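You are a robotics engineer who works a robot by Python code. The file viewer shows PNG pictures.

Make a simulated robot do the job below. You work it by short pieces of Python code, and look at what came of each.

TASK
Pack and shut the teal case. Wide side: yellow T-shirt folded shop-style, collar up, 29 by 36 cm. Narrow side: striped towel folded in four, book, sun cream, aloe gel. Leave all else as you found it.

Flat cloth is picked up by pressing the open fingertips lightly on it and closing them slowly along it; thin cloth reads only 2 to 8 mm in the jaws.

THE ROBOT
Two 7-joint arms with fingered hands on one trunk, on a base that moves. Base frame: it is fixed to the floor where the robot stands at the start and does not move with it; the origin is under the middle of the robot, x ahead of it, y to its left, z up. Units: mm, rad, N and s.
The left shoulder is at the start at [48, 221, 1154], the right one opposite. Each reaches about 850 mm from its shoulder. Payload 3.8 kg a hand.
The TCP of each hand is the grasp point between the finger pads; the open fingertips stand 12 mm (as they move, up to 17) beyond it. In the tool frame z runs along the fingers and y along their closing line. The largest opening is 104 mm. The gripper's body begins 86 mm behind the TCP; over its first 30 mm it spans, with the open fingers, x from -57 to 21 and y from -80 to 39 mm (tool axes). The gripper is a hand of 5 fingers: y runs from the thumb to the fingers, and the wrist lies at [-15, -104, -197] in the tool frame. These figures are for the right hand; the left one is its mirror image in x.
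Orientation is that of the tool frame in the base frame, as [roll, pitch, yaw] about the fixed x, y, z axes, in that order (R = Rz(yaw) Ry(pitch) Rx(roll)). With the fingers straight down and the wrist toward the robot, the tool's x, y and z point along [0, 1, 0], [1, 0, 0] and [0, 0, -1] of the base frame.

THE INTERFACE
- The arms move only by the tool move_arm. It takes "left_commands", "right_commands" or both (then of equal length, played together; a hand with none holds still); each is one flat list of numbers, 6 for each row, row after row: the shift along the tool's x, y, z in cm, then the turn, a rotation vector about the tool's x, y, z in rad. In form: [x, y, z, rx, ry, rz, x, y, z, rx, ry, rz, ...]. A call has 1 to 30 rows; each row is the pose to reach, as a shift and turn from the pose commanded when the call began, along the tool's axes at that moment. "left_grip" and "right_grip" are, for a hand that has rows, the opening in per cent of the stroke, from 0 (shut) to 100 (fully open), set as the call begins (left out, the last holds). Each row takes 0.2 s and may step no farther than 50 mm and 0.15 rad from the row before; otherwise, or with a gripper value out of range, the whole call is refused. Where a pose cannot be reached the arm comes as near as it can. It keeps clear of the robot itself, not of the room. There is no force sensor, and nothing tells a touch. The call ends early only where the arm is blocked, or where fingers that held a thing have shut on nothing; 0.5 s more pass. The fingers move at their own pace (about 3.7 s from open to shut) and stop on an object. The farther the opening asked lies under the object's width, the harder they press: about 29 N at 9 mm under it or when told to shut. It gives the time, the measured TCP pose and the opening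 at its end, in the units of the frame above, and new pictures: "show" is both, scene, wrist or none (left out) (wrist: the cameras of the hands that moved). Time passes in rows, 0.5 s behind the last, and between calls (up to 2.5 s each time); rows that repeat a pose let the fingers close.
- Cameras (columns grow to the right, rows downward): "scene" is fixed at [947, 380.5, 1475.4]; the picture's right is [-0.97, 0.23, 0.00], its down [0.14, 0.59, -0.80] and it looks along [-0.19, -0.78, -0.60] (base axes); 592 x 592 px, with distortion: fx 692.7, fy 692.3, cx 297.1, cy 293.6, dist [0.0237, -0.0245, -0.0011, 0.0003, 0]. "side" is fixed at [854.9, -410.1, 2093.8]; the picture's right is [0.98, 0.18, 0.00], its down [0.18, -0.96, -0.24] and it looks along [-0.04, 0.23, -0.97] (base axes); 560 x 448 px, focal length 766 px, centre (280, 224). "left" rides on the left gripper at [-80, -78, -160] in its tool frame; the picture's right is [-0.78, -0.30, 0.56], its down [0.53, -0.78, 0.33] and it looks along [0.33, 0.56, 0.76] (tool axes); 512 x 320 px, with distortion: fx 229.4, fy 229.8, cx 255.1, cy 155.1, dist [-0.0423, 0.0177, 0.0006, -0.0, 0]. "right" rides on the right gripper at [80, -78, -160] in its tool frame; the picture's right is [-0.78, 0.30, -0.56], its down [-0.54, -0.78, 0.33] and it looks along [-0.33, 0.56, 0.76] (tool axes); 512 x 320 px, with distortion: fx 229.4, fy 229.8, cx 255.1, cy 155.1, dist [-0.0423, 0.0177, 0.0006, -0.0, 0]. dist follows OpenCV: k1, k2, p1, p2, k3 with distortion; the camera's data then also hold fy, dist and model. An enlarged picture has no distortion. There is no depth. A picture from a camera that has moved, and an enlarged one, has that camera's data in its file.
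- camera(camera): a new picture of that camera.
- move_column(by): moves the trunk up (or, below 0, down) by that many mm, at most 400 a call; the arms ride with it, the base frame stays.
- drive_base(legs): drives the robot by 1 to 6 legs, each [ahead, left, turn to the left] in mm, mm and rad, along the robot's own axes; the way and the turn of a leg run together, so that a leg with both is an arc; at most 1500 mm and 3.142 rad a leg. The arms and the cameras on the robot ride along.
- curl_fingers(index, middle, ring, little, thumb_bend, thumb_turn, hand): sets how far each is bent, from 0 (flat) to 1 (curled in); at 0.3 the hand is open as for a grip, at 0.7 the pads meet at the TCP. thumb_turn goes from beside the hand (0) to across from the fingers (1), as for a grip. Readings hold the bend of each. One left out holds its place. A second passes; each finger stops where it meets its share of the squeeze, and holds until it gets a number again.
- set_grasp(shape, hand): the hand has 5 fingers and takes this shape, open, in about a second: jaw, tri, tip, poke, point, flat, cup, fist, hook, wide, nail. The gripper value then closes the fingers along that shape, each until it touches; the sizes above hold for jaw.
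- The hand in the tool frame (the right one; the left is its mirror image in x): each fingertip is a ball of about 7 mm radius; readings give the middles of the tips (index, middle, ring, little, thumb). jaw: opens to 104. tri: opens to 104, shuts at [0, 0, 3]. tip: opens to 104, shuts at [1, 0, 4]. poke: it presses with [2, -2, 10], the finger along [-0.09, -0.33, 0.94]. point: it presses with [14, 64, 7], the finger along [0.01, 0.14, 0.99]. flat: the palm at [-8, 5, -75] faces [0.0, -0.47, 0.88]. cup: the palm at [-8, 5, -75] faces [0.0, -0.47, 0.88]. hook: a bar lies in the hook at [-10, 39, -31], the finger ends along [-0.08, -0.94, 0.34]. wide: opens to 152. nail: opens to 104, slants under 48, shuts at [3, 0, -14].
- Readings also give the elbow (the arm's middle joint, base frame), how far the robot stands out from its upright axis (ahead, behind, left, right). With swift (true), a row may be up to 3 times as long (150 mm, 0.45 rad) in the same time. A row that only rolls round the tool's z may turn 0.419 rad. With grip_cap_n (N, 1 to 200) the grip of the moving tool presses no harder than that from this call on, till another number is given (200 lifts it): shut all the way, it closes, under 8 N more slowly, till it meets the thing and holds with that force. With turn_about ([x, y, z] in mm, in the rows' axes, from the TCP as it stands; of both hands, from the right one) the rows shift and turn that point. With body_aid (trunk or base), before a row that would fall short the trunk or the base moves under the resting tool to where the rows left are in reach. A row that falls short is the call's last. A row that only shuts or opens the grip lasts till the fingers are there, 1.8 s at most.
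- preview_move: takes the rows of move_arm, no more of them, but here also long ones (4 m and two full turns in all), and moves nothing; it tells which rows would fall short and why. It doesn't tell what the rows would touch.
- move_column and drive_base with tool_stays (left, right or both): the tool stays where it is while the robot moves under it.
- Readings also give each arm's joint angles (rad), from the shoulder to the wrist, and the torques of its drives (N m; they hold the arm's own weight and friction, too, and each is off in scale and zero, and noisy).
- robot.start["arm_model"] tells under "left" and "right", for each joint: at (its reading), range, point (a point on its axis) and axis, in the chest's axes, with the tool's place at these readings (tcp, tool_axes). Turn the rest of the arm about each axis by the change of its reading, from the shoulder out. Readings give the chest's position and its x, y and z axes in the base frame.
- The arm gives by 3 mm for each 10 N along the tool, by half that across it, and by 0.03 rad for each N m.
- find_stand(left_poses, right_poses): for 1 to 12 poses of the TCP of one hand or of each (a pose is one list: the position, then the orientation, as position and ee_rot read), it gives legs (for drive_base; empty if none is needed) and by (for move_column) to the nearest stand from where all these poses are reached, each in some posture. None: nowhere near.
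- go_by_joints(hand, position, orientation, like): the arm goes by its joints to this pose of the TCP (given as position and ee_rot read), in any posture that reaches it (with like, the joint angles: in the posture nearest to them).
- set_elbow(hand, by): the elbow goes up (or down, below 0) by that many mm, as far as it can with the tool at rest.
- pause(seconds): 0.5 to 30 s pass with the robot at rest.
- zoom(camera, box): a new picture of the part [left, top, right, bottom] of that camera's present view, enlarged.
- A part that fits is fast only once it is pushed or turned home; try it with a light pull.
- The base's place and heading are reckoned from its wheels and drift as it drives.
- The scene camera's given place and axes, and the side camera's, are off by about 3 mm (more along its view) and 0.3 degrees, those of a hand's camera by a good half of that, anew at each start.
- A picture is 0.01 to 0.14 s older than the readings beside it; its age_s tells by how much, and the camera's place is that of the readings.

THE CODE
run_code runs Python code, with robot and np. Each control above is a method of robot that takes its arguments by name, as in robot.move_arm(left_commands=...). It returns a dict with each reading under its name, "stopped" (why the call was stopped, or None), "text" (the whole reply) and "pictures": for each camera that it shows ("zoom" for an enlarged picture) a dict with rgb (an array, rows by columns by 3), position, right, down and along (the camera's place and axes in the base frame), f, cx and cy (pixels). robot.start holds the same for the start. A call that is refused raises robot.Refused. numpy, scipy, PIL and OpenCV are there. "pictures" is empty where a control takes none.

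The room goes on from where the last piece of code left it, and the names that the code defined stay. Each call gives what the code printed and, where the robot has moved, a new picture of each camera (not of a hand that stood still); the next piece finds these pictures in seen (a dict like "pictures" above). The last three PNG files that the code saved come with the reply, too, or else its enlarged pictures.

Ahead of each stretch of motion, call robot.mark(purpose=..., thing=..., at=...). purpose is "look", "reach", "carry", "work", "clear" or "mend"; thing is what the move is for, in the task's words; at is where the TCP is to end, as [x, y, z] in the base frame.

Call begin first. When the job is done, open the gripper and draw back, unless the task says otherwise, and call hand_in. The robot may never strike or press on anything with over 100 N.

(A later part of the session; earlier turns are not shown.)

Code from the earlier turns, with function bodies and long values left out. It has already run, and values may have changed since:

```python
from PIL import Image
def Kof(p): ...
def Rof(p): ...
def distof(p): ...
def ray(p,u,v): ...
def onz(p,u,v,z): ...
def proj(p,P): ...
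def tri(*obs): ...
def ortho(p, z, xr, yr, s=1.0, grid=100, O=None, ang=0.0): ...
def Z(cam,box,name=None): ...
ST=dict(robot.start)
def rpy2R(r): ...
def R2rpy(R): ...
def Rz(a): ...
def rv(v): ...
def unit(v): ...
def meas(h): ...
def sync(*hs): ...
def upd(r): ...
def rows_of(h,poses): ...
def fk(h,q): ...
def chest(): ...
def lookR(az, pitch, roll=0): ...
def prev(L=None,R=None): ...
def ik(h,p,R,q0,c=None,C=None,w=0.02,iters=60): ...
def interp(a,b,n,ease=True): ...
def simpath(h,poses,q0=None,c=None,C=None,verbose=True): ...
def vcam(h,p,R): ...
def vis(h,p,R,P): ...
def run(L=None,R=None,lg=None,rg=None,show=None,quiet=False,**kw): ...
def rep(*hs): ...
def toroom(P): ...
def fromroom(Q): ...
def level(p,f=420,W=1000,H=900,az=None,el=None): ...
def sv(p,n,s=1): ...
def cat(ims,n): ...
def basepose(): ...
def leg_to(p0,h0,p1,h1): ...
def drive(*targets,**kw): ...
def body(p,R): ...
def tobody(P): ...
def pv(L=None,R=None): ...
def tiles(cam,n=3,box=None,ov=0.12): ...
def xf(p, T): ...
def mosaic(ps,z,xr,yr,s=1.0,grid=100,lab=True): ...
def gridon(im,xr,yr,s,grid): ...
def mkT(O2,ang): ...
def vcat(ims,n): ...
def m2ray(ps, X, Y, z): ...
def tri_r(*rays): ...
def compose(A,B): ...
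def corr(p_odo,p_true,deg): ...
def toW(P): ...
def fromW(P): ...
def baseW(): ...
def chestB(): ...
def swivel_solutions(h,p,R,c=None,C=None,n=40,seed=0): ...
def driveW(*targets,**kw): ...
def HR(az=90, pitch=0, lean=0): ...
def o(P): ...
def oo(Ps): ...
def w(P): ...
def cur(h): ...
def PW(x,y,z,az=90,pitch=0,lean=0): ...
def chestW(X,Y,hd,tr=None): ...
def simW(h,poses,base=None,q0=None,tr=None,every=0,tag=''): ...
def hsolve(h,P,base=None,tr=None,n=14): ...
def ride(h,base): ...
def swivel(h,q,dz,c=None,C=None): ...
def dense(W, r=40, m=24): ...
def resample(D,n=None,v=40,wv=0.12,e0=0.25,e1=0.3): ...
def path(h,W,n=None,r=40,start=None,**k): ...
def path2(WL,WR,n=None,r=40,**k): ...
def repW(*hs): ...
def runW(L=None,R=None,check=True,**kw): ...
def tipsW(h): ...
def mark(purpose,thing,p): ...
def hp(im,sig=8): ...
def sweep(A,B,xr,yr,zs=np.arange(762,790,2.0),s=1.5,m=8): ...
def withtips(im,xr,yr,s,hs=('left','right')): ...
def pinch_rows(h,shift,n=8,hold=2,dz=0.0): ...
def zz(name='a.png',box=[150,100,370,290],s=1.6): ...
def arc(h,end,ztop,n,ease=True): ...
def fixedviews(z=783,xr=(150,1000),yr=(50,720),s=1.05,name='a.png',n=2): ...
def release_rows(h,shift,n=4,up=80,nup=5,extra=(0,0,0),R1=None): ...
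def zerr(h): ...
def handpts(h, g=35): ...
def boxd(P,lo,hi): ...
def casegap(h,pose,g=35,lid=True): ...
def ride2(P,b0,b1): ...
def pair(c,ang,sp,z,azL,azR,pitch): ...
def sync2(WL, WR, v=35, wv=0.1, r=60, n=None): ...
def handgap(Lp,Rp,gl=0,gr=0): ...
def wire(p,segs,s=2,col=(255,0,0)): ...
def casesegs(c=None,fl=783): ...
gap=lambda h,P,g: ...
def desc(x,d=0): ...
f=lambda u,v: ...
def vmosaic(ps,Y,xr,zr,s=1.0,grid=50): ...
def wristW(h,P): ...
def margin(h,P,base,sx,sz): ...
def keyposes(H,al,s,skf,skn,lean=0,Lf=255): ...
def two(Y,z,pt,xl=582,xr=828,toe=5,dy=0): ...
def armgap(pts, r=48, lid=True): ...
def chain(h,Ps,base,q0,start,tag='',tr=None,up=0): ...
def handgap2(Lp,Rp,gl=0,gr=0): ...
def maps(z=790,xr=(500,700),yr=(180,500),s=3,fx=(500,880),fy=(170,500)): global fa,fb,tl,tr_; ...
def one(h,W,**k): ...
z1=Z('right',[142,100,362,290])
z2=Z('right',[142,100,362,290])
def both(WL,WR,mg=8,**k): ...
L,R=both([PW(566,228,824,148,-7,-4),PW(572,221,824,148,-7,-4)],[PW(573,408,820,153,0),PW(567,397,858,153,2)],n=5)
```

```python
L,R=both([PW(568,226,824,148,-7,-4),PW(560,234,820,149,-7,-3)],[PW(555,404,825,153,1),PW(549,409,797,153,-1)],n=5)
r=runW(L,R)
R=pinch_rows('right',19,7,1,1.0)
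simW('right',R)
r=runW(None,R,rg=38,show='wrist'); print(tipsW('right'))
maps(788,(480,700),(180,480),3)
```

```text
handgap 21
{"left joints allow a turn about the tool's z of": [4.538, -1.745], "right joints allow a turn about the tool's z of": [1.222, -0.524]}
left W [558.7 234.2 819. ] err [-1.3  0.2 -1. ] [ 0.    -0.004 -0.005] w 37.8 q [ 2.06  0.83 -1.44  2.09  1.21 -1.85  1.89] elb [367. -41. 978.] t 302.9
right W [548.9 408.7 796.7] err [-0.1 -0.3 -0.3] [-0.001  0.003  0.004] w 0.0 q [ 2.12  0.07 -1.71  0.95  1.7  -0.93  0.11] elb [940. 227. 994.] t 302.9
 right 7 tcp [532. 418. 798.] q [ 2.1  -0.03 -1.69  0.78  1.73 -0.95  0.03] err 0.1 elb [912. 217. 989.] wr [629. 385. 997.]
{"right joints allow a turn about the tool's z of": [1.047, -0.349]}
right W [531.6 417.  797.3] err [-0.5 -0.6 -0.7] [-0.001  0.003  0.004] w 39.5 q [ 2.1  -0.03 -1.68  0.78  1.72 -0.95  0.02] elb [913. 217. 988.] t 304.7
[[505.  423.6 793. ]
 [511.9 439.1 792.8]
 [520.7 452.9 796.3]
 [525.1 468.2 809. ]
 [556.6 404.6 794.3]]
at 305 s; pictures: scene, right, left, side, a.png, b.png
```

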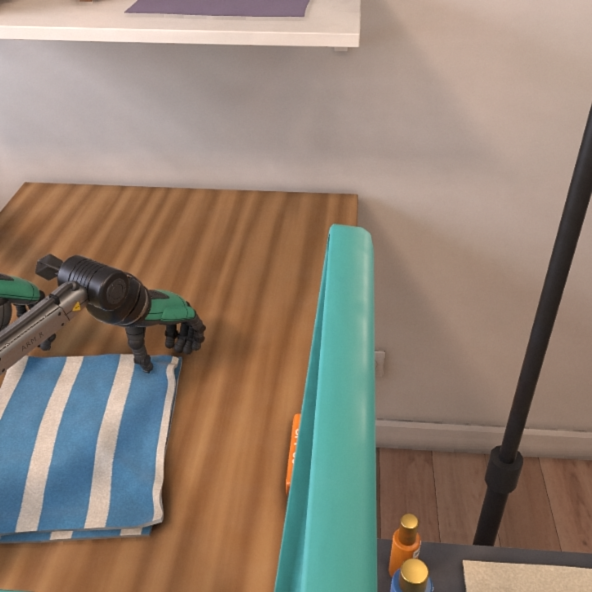

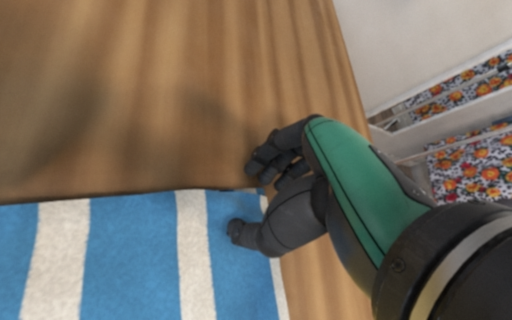

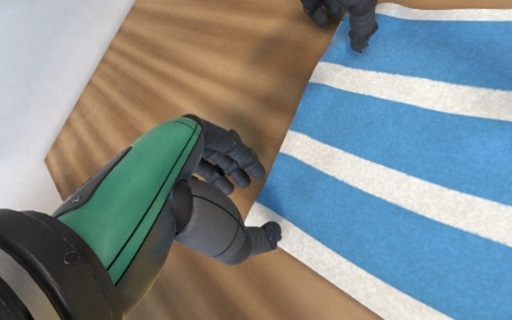

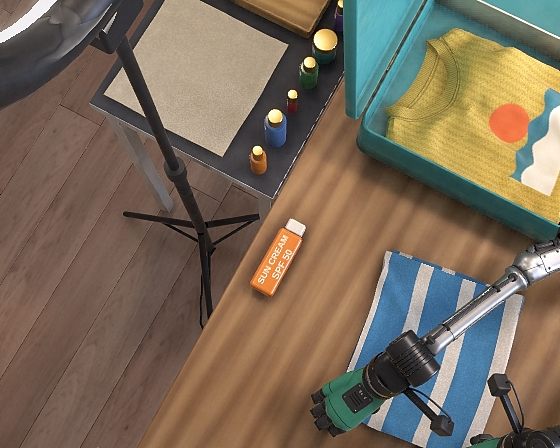

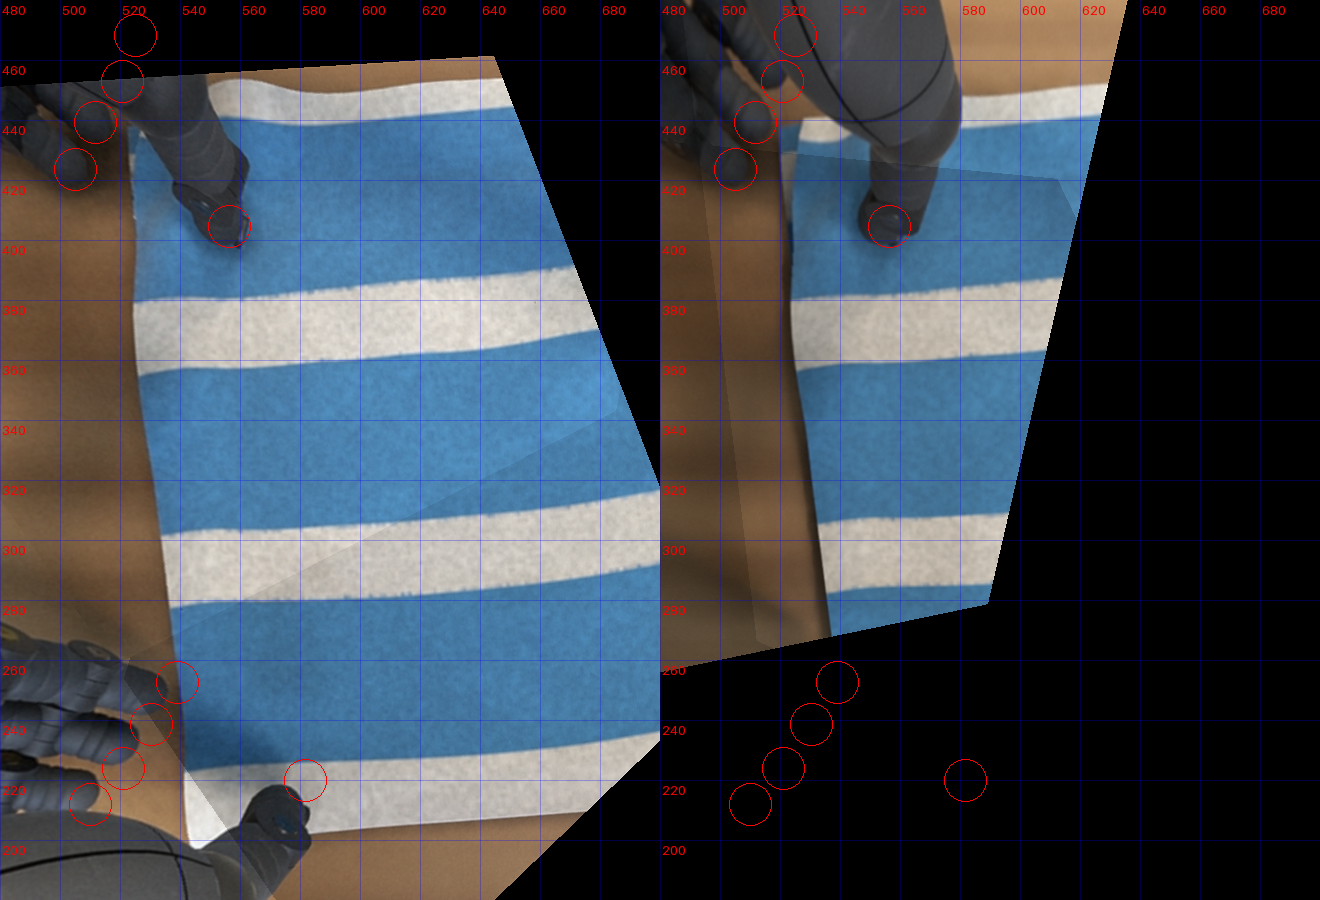

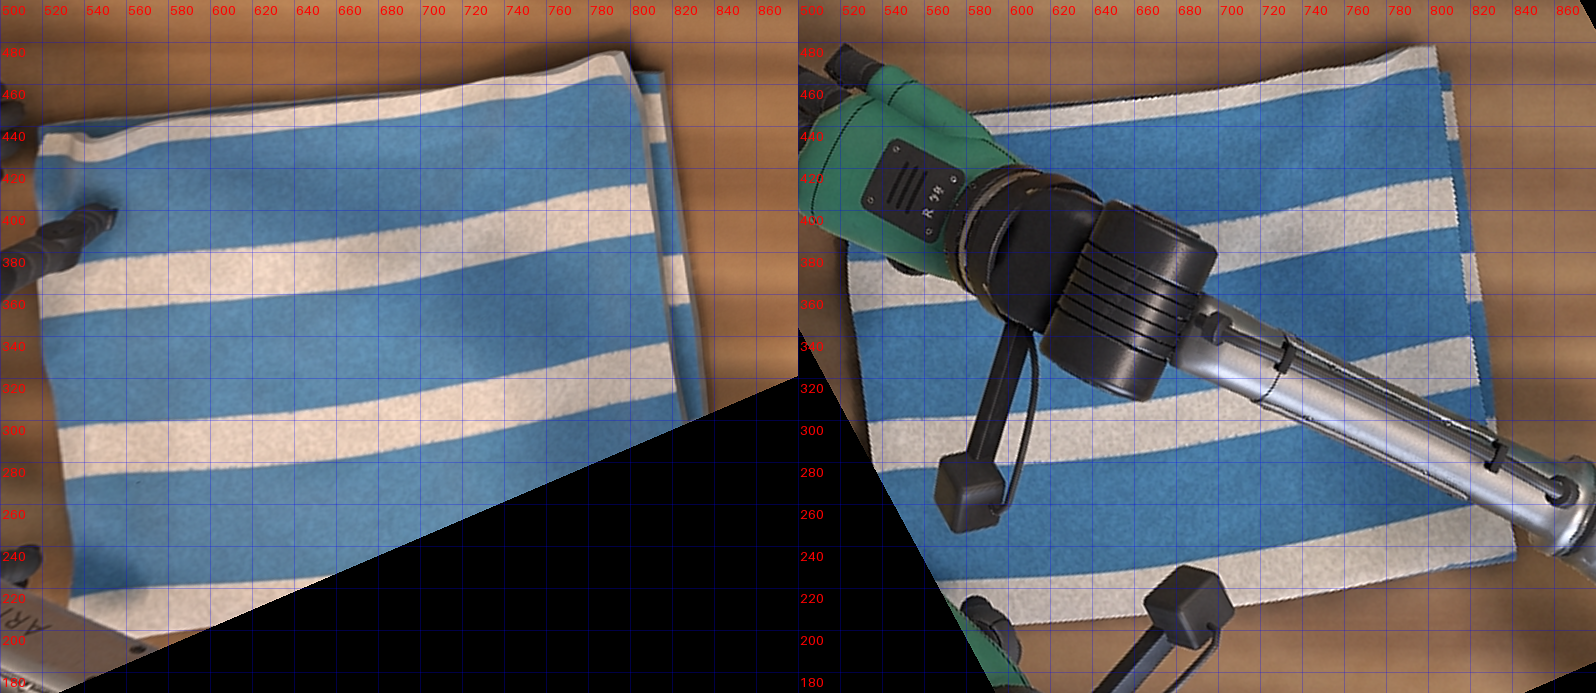

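```python
mark('reach','striped towel',(545,325,789))
GL=PW(553,239,788.5,153,-5); GR=PW(538,409,788.5,158,-5)
L,R=sync2([PW(555,238,808,152,-6,-1),GL],[PW(536,412,803,156,-3),GR],n=6)
print([round(handgap(a,b)) for a,b in zip(L,R)])
sl=simW('left',L); sr=simW('right',R)
EL=PW(816,257,806,160,14); ER=PW(795,429,806,170,14)
A=[(PW(590,243,860,154,-3),PW(574,413,860,160,-3)),(PW(685,250,898,156,3),PW(667,420,898,164,3)),(PW(780,255,858,159,11),PW(760,427,858,168,11)),(EL,ER)]
print([round(handgap(a,b)) for a,b in A],casegap('right',ER,30))
b,hd=baseW(); Bn=(b[0],b[1],hd)
chain('left',[a[0] for a in A],Bn,sl[-1][0],GL); chain('right',[a[1] for a in A],Bn,sr[-1][0],GR)
```

```text
[38, 35, 34, 35, 36, 37]
 left 5 tcp [553. 239. 788.] q [ 2.03  0.78 -1.52  2.05  1.14 -1.88  1.95] err 0.1 elb [374. -28. 970.] wr [624. 186. 994.]
 right 5 tcp [538. 409. 788.] q [ 2.08 -0.07 -1.65  0.69  1.77 -1.04 -0.12] err 0.1 elb [901. 212. 982.] wr [624. 390. 994.]
[37, 29, 20, 17] {'L': (23.9, 24)}
 left 2 tcp [590. 243. 860.] q [ 2.23  0.63 -1.52  1.97  1.31 -1.97  2.02] err 0.1 elb [ 402.   -2. 1020.] wr [ 668.  188. 1062.]
       {'board': 50}
 left 3 tcp [685. 250. 898.] q [ 2.48  0.28 -1.66  1.81  1.53 -1.98  2.22] err 0.2 elb [ 492.   37. 1094.] wr [ 783.  190. 1090.]
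       {'board': 79}
 left 3 tcp [780. 255. 858.] q [ 2.52 -0.13 -1.78  1.58  1.6  -1.98  2.42] err 0.0 elb [ 607.   69. 1098.] wr [ 905.  191. 1032.]
       {}
 left 2 tcp [816. 257. 806.] q [ 2.44 -0.32 -1.85  1.46  1.58 -1.97  2.5 ] err 0.0 elb [ 655.   82. 1068.] wr [951. 192. 972.]
       {'case': 41}
 right 2 tcp [574. 413. 860.] q [ 2.19  0.09 -1.6   0.88  1.81 -1.11 -0.12] err 0.0 elb [ 946.  226. 1016.] wr [ 667.  395. 1062.]
       {'case': 59}
 right 3 tcp [667. 420. 898.] q [ 2.21  0.48 -1.53  1.27  1.85 -1.08 -0.18] err 0.0 elb [1059.  240. 1019.] wr [ 781.  403. 1089.]
       {'case': 77}
 right 3 tcp [760. 427. 858.] q [ 2.06  0.85 -1.47  1.55  1.93 -0.95 -0.41] err 0.0 elb [1162.  221.  976.] wr [ 900.  412. 1032.]
       {'case': 42}
 right 1 tcp [795. 429. 806.] q [ 1.92  0.98 -1.45  1.61  2.   -0.86 -0.6 ] err 0.0 elb [1194.  204.  948.] wr [944. 418. 972.]
       {'case': 15}
at 305 s; pictures: none, as the robot has not moved
```

```python
r=runW(L,R,lg=45,rg=45,show='wrist'); print(tipsW('left'),tipsW('right')); zz('a.png')
mark('work','striped towel',(805,343,806))
r=runW(pinch_rows('left',-8,9,2,-1.5),pinch_rows('right',-8,9,2,-1.5),lg=0,rg=0,check=False)
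L,R=both([PW(572,239,820,153,-4),PW(592,242,850,154,-3)],[PW(557,409,820,159,-4),PW(577,412,850,160,-3)],n=4)
r=runW(L,R,show='wrist'); zz('b.png',[100,60,420,320],1.6)
```

```text
{"left joints allow a turn about the tool's z of": [4.189, -1.222], "right joints allow a turn about the tool's z of": [1.047, -0.175]}
left W [551.9 239.4 792.6] err [-1.1  0.4  4.1] [0.01  0.005 0.001] w 45.2 q [ 2.1   0.78 -1.58  2.05  1.17 -1.84  1.97] elb [374. -30. 984.] t 306.3
right W [537.9 407.7 791.5] err [-0.1 -1.3  3. ] [0.003 0.003 0.002] w 45.6 q [ 2.07 -0.08 -1.64  0.69  1.76 -1.04 -0.12] elb [900. 210. 983.] t 306.3
[[528.8 257.8 785.9]
 [520.7 243.2 786. ]
 [511.3 228.4 789.5]
 [502.1 216.6 801.7]
 [580.6 224.7 791.9]] [[508.4 412.6 784.6]
 [513.8 429.7 784.9]
 [519.4 445.3 788.7]
 [522.9 460.  800.6]
 [566.5 396.  790.1]]
{"left joints allow a turn about the tool's z of": [4.189, -1.222], "right joints allow a turn about the tool's z of": [1.222, -0.349]}
left W [558.2 236.1 791.5] err [-1.9  0.8  4.5] [ 0.009 -0.003  0.003] w 0.0 q [ 2.1   0.77 -1.58  2.06  1.18 -1.85  1.99] elb [375. -28. 983.] t 310.8
right W [544.2 404.4 791.1] err [-1.2 -1.6  4.1] [0.002 0.001 0.003] w 0.0 q [ 2.08 -0.03 -1.65  0.77  1.75 -1.04 -0.09] elb [912. 217. 984.] t 310.8
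handgap 36
{"left joints allow a turn about the tool's z of": [4.189, -1.222], "right joints allow a turn about the tool's z of": [1.396, -0.349]}
left W [591.1 241.8 850. ] err [-0.9 -0.2  0. ] [-0.003  0.003 -0.005] w 0.0 q [ 2.43  0.62 -1.75  1.99  1.43 -1.82  2.06] elb [ 408.  -14. 1061.] t 312.1
right W [577.  411.2 850.5] err [ 0.  -0.8  0.5] [-0.004  0.003  0.001] w 0.0 q [ 2.17  0.12 -1.59  0.92  1.78 -1.1  -0.1 ] elb [ 954.  229. 1010.] t 312.1
at 312 s; pictures: scene, right, left, side, a.png, b.png
```

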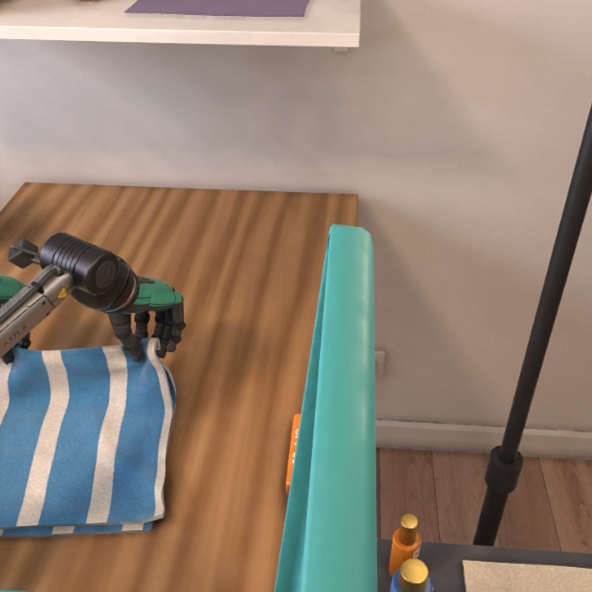

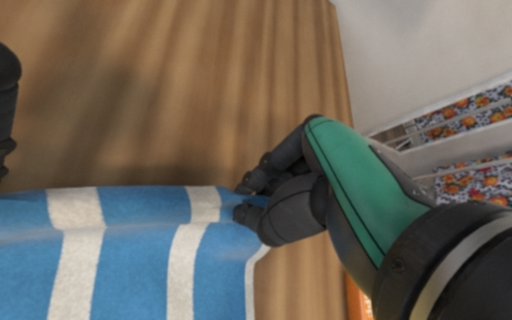

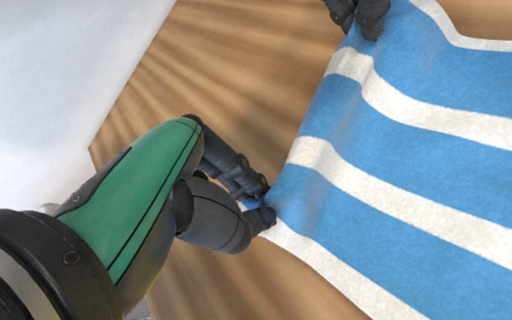

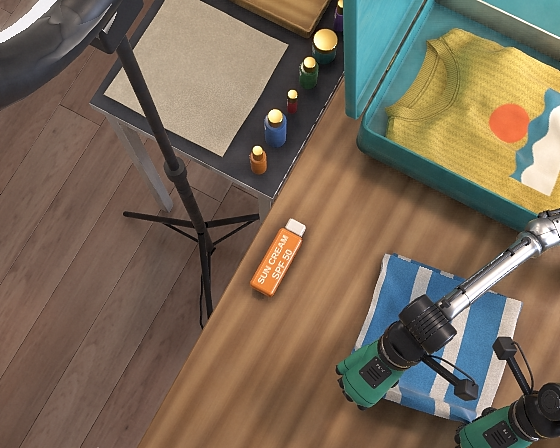

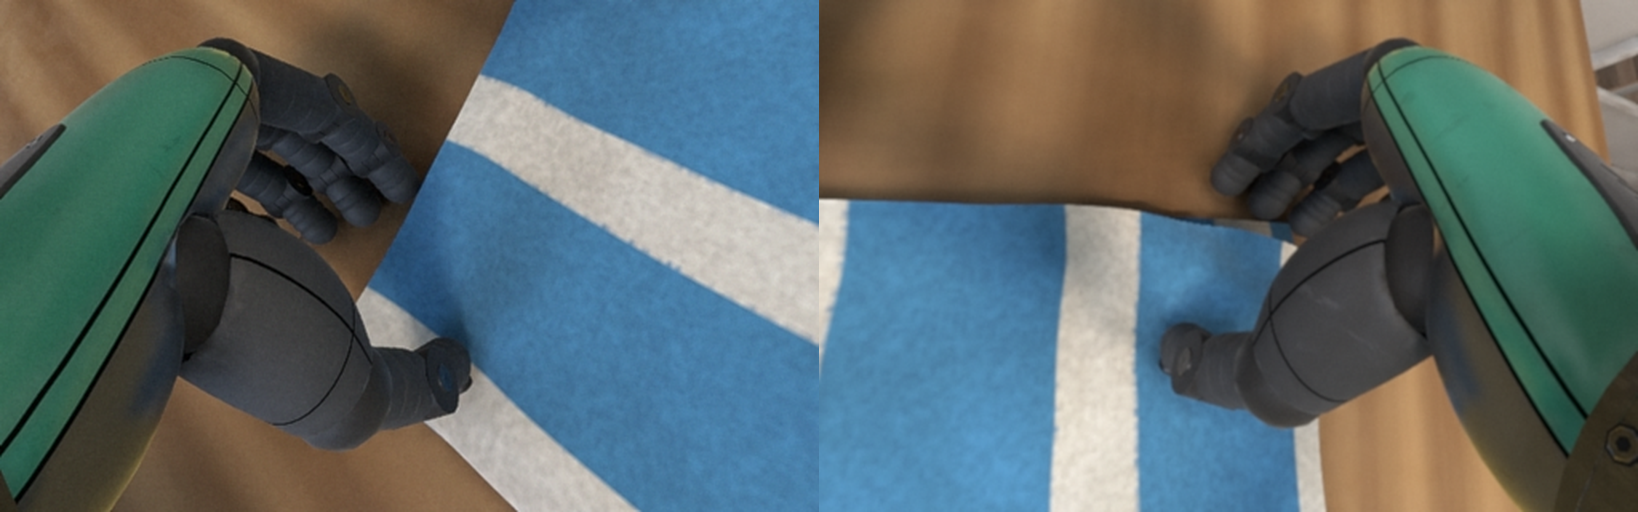

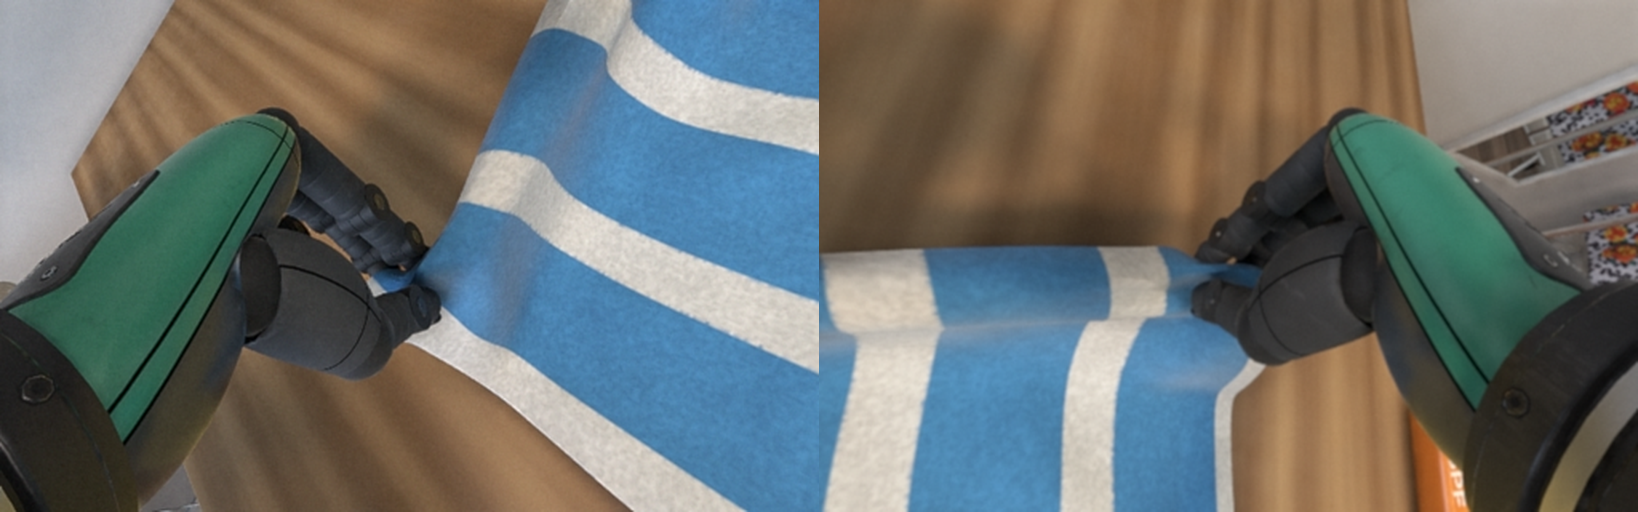

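```python
zc=Z('scene',[100,300,220,420]); sv(zc,'c.png',1.3)
maps(788,(560,860),(180,480),2.5)
```

```text
at 312 s; pictures: c.png, a.png, b.png
```

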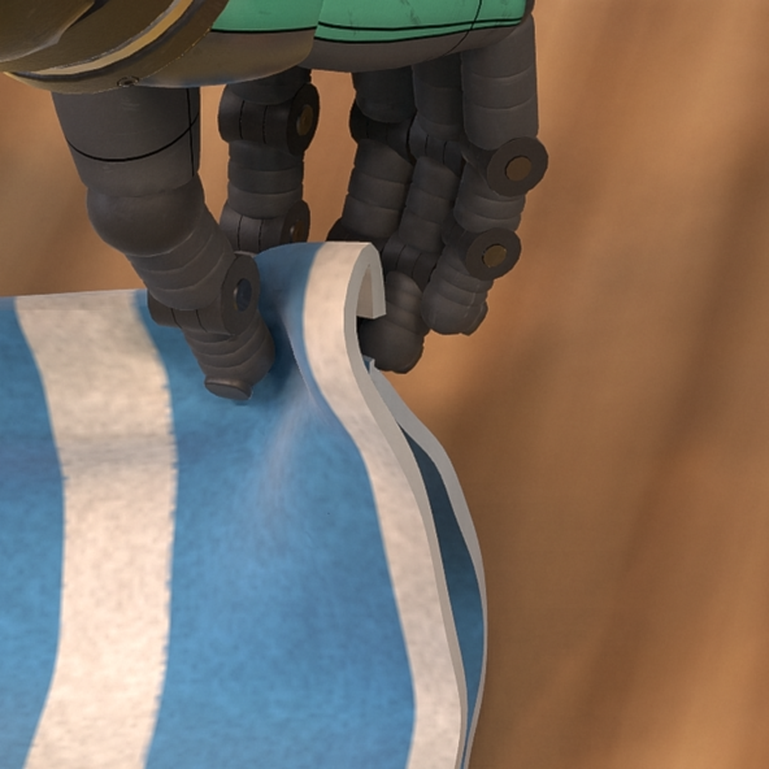

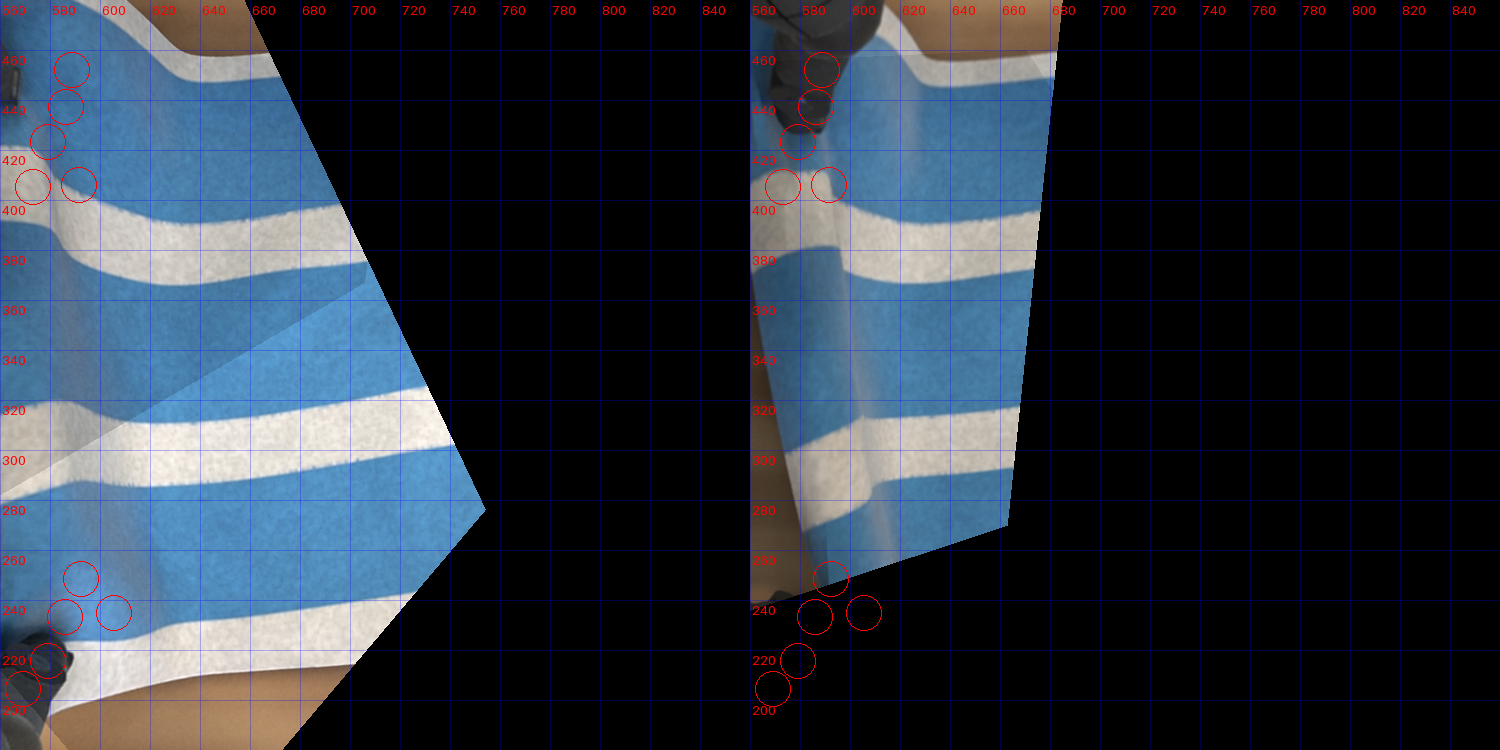

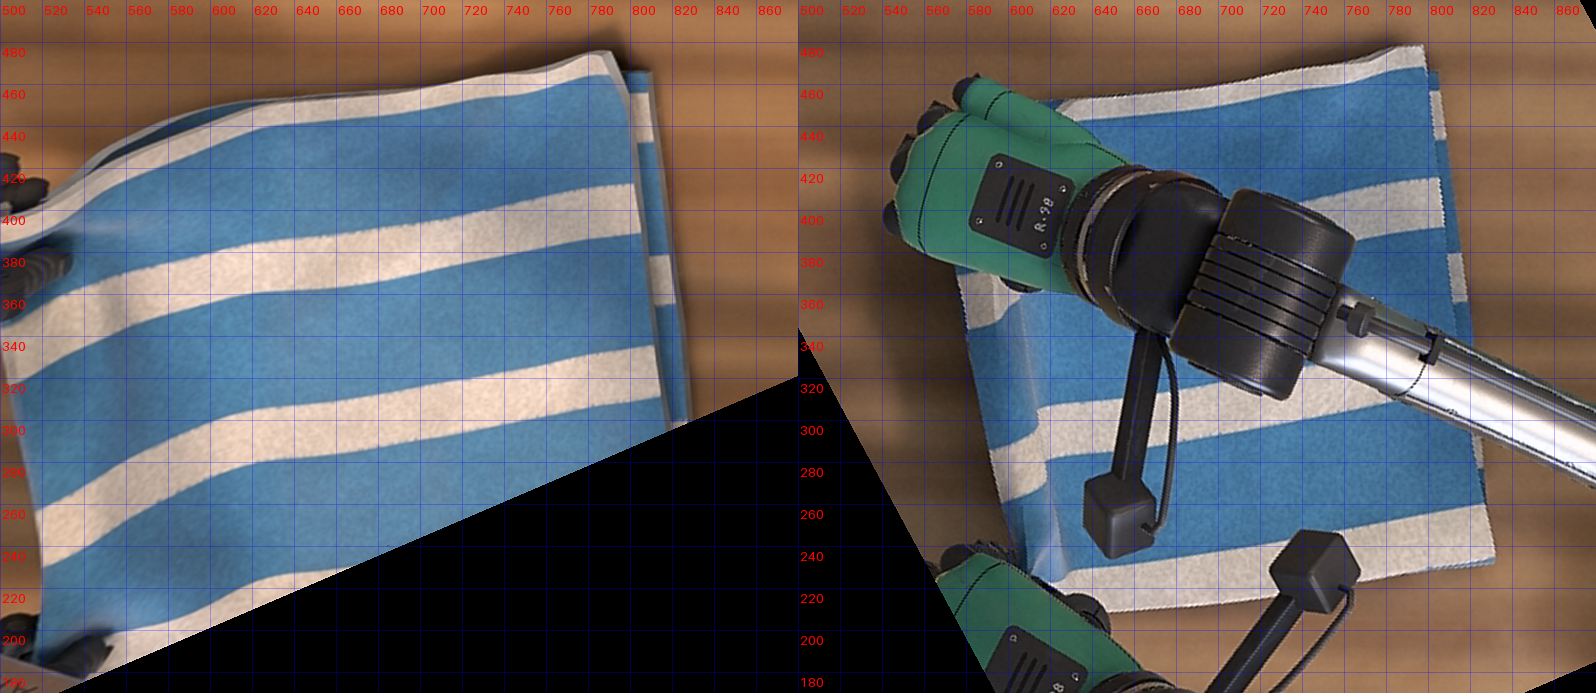

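```python
A=[(PW(630,245,882,155,0),PW(613,415,882,162,0)),(PW(690,249,892,156,5),PW(671,420,892,164,5)),(PW(752,252,866,158,11),PW(733,424,866,167,11)),(PW(785,254,828,160,15),PW(765,426,828,169,15))]
L,R=both([a[0] for a in A],[a[1] for a in A],v=22)
sl=simW('left',L); sr=simW('right',R+[PW(775,426,808,170,16)]); print(min(armgap(x[1]).get('case',99) for x in sr),min(armgap(x[1]).get('case',99) for x in sl))
assert min(armgap(x[1]).get('case',99) for x in sr)>15
r=runW(L,R,show='wrist'); print(armgap(fk('right',np.array(ST['right_joint angles']))[2]@chestW(*Bn)[1].T+chestW(*Bn)[0]))
maps(792,(640,900),(180,500),2.5)
```

```text
handgap 17
 left 12 tcp [785. 254. 828.] q [ 2.49 -0.21 -1.84  1.57  1.58 -1.98  2.49] err 0.3 elb [ 628.   76. 1086.] wr [923. 188. 992.]
 right 13 tcp [775. 426. 808.] q [ 1.89  0.95 -1.43  1.61  1.98 -0.82 -0.57] err 0.2 elb [1187.  209.  943.] wr [930. 414. 969.]
10 63
Traceback (most recent call last):
  File "code127", line 4, in <module>
    assert min(armgap(x[1]).get('case',99) for x in sr)>15
           ^^^^^^^^^^^^^^^^^^^^^^^^^^^^^^^^^^^^^^^^^^^^^^^
AssertionError
at 312 s; pictures: none, as the robot has not moved
```

```python
r=upd(robot.set_elbow(hand='right',by=30)); repW('right')
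sr=simW('right',R+[PW(775,426,808,170,16)]); g=min(armgap(x[1]).get('case',99) for x in sr); print(g); assert g>25
r=runW(L,R,show='wrist')
maps(792,(640,900),(180,500),2.5)
```

```text
right W [576.6 411.3 850.2] err [-0.4 -0.7  0.2] [-0.004  0.003  0.001] w 0.0 q [ 2.29  0.1  -1.84  0.92  2.05 -0.99 -0.14] elb [ 951.  221. 1038.] t 313.0
 right 13 tcp [775. 426. 808.] q [ 2.12  0.95 -1.72  1.62  2.16 -0.72 -0.65] err 0.2 elb [1187.  208.  978.] wr [930. 414. 969.]
35
{"left joints allow a turn about the tool's z of": [4.712, -0.524], "right joints allow a turn about the tool's z of": [3.142, -1.571]}
left W [784.8 254.3 827.5] err [-0.2  0.3 -0.5] [0.001 0.003 0.   ] w 0.0 q [ 2.45 -0.2  -1.82  1.57  1.54 -2.01  2.5 ] elb [ 624.   81. 1078.] t 316.8
right W [765.6 425.8 827.8] err [ 0.6 -0.2 -0.2] [-0.004 -0.003  0.004] w 0.0 q [ 2.15  0.91 -1.71  1.6   2.13 -0.76 -0.57] elb [1179.  211.  989.] t 316.8
at 317 s; pictures: scene, right, left, side, a.png, b.png
```

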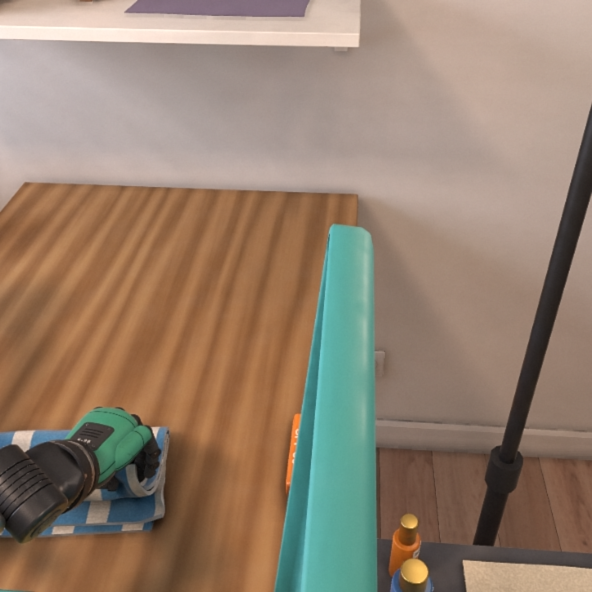

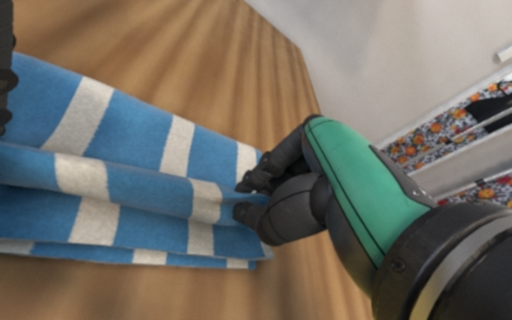

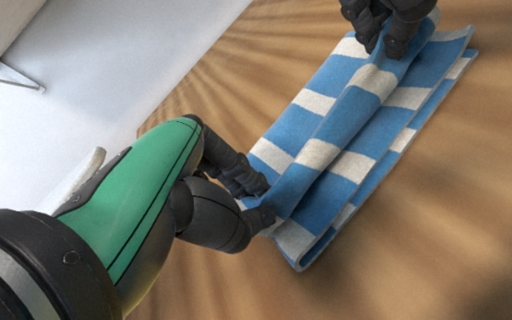

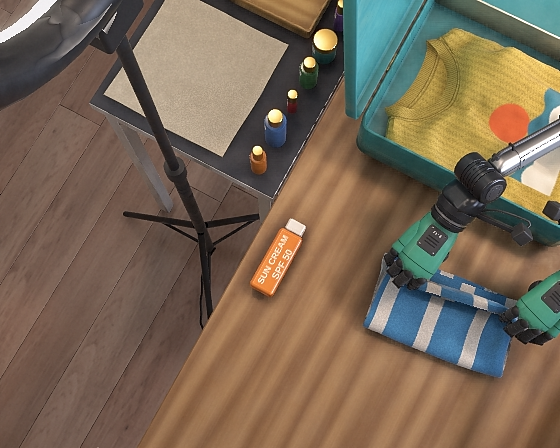

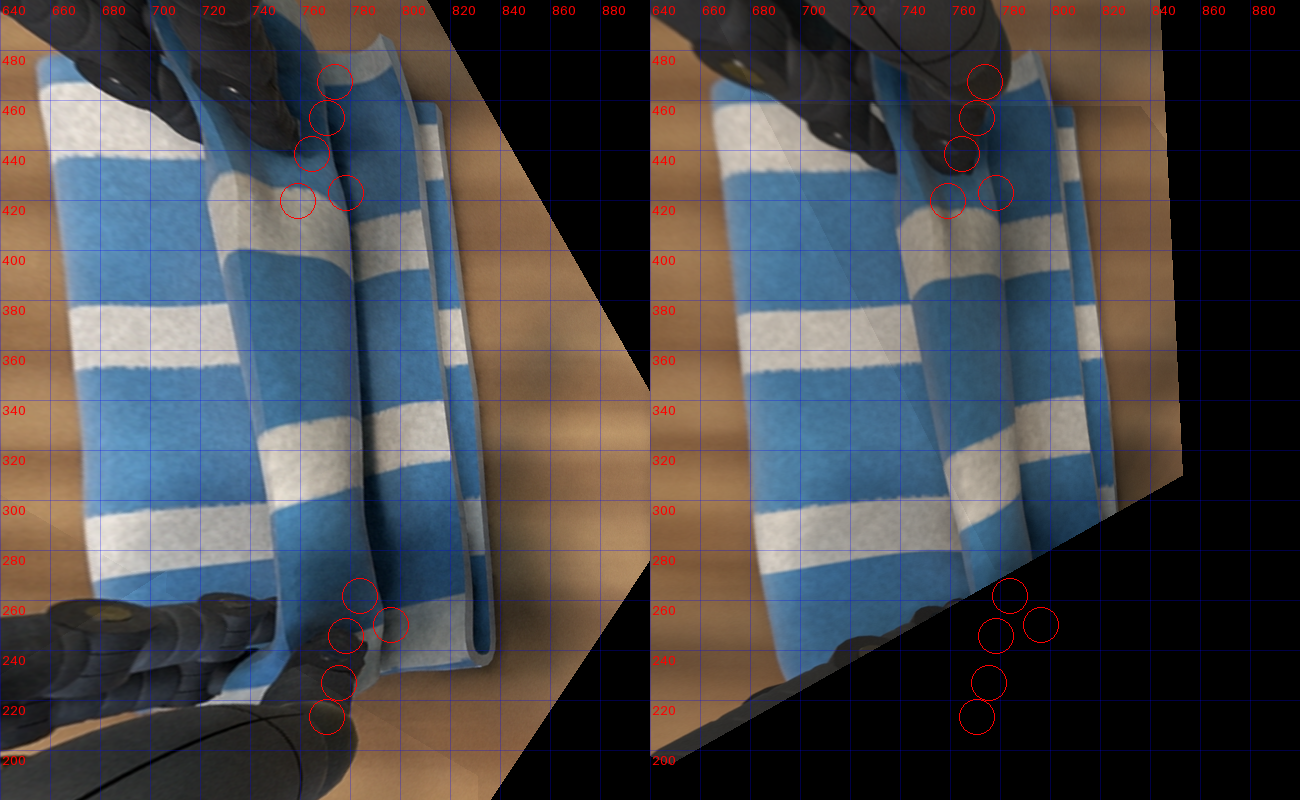

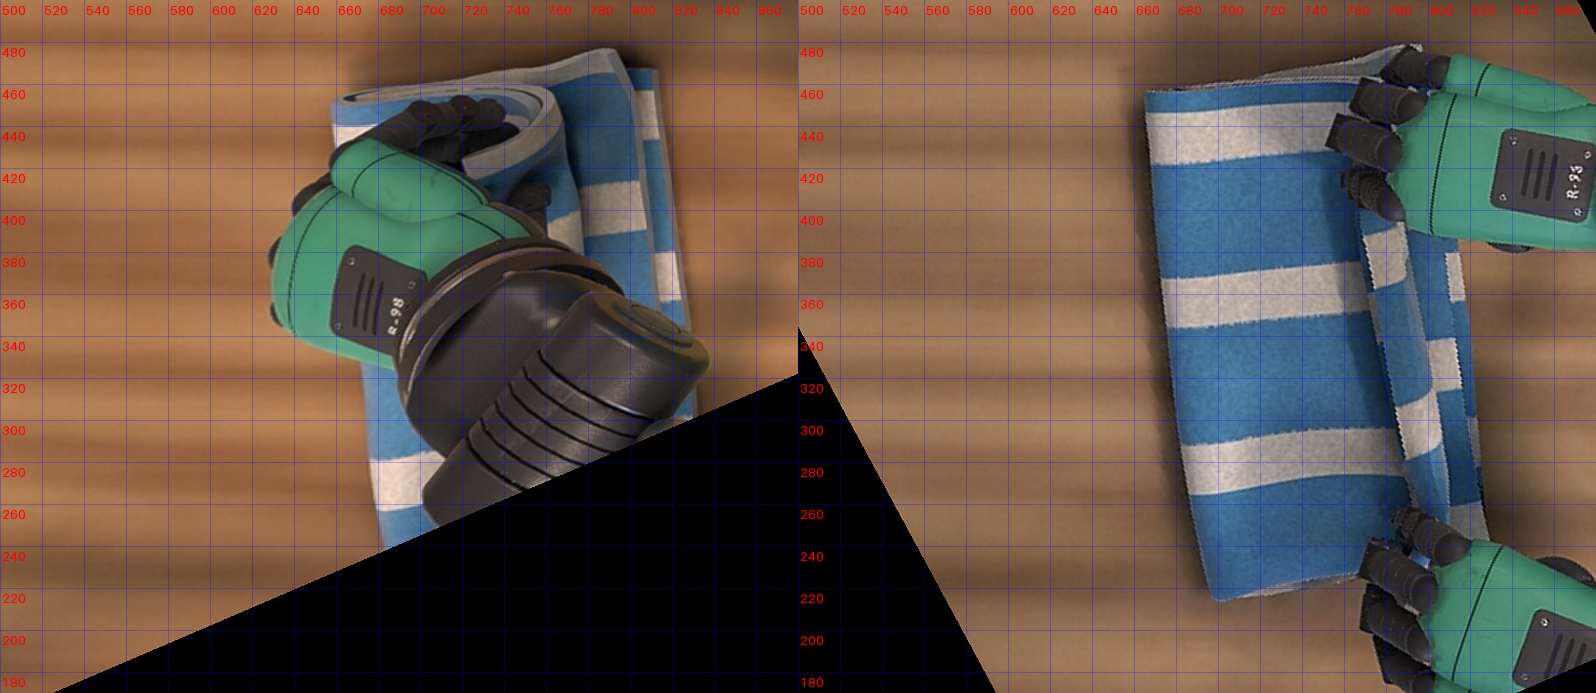

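```python
mark('clear','striped towel',(830,345,880))
A=[(PW(808,253,825,158,8),PW(789,426,825,167,8))]
L,R=both([a[0] for a in A],[a[1] for a in A],n=7)
A2=[(PW(838,257,826,156,0),PW(820,429,826,164,0)),(PW(850,258,850,152,-4),PW(835,430,850,160,-4)),(PW(845,250,900,145,-4),PW(840,425,900,155,-4))]
b,hd=baseW(); Bn=(b[0],b[1],hd)
chain('left',[A[0][0]]+[a[0] for a in A2],Bn,ST['left_joint angles'],cur('left')); chain('right',[A[0][1]]+[a[1] for a in A2],Bn,ST['right_joint angles'],cur('right'))
print([round(handgap(*a)) for a in A2],[(casegap('left',a[0],42),casegap('right',a[1],42)) for a in A2])
```

```text
handgap 18
 left 1 tcp [808. 253. 825.] q [ 2.46 -0.2  -1.79  1.55  1.6  -1.92  2.47] err 0.0 elb [ 623.   79. 1082.] wr [ 924.  190. 1006.]
       {'case': 70}
 left 1 tcp [838. 257. 826.] q [ 2.42 -0.21 -1.73  1.48  1.62 -1.87  2.41] err 0.0 elb [ 624.   83. 1074.] wr [ 927.  201. 1023.]
       {}
 left 1 tcp [850. 258. 850.] q [ 2.44 -0.18 -1.67  1.46  1.64 -1.85  2.32] err 0.0 elb [ 618.   80. 1081.] wr [ 923.  202. 1054.]
       {}
 left 1 tcp [845. 250. 900.] q [ 2.51 -0.12 -1.59  1.5   1.65 -1.88  2.18] err 0.0 elb [ 603.   67. 1103.] wr [ 910.  186. 1104.]
       {}
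 right 1 tcp [789. 426. 825.] q [ 2.22  0.91 -1.77  1.6   2.05 -0.84 -0.47] err 0.0 elb [1180.  209. 1001.] wr [ 920.  411. 1006.]
       {'case': 61}
 right 1 tcp [820. 429. 826.] q [ 2.3   0.91 -1.82  1.58  2.   -0.97 -0.39] err 0.0 elb [1180.  206. 1014.] wr [ 925.  415. 1023.]
       {'case': 73}
 right 1 tcp [835. 430. 850.] q [ 2.37  0.89 -1.83  1.56  1.97 -1.07 -0.29] err 0.0 elb [1178.  204. 1029.] wr [ 925.  413. 1054.]
       {}
 right 1 tcp [840. 425. 900.] q [ 2.47  0.89 -1.82  1.56  1.97 -1.15 -0.17] err 0.0 elb [1180.  196. 1047.] wr [ 928.  400. 1104.]
       {}
[30, 39, 45] [({}, {}), ({}, {}), ({}, {})]
at 317 s; pictures: none, as the robot has not moved
```

```python
r=runW(L,R,lg=42,rg=42)
L,R=both([a[0] for a in A2],[a[1] for a in A2],v=18)
r=runW(L,R,show='wrist')
maps(800,(640,900),(180,500),2.5)
```

```text
{"left joints allow a turn about the tool's z of": [4.712, -0.698], "right joints allow a turn about the tool's z of": [2.793, -1.396]}
left W [807.3 252.4 824.1] err [-0.7 -0.6 -0.9] [-0.003  0.001  0.002] w 43.7 q [ 2.4  -0.18 -1.75  1.55  1.54 -1.98  2.47] elb [ 617.   85. 1068.] t 318.8
right W [788.9 426.9 823.6] err [-0.1  0.9 -1.4] [-0.001  0.002  0.003] w 44.5 q [ 2.24  0.91 -1.78  1.59  2.07 -0.84 -0.49] elb [1179.  209. 1002.] t 318.8
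handgap 24
{"left joints allow a turn about the tool's z of": [3.665, -0.524], "right joints allow a turn about the tool's z of": [2.269, -1.396]}
left W [844.2 249.4 899. ] err [-0.8 -0.6 -1. ] [-0.005 -0.001 -0.001] w 43.7 q [ 2.5  -0.11 -1.58  1.51  1.65 -1.88  2.18] elb [ 602.   69. 1100.] t 321.2
right W [840.3 425.7 898.8] err [ 0.3  0.7 -1.2] [-0.004  0.002  0.005] w 44.5 q [ 2.48  0.88 -1.84  1.55  1.99 -1.14 -0.19] elb [1179.  195. 1049.] t 321.2
at 321 s; pictures: scene, right, left, side, a.png, b.png
```

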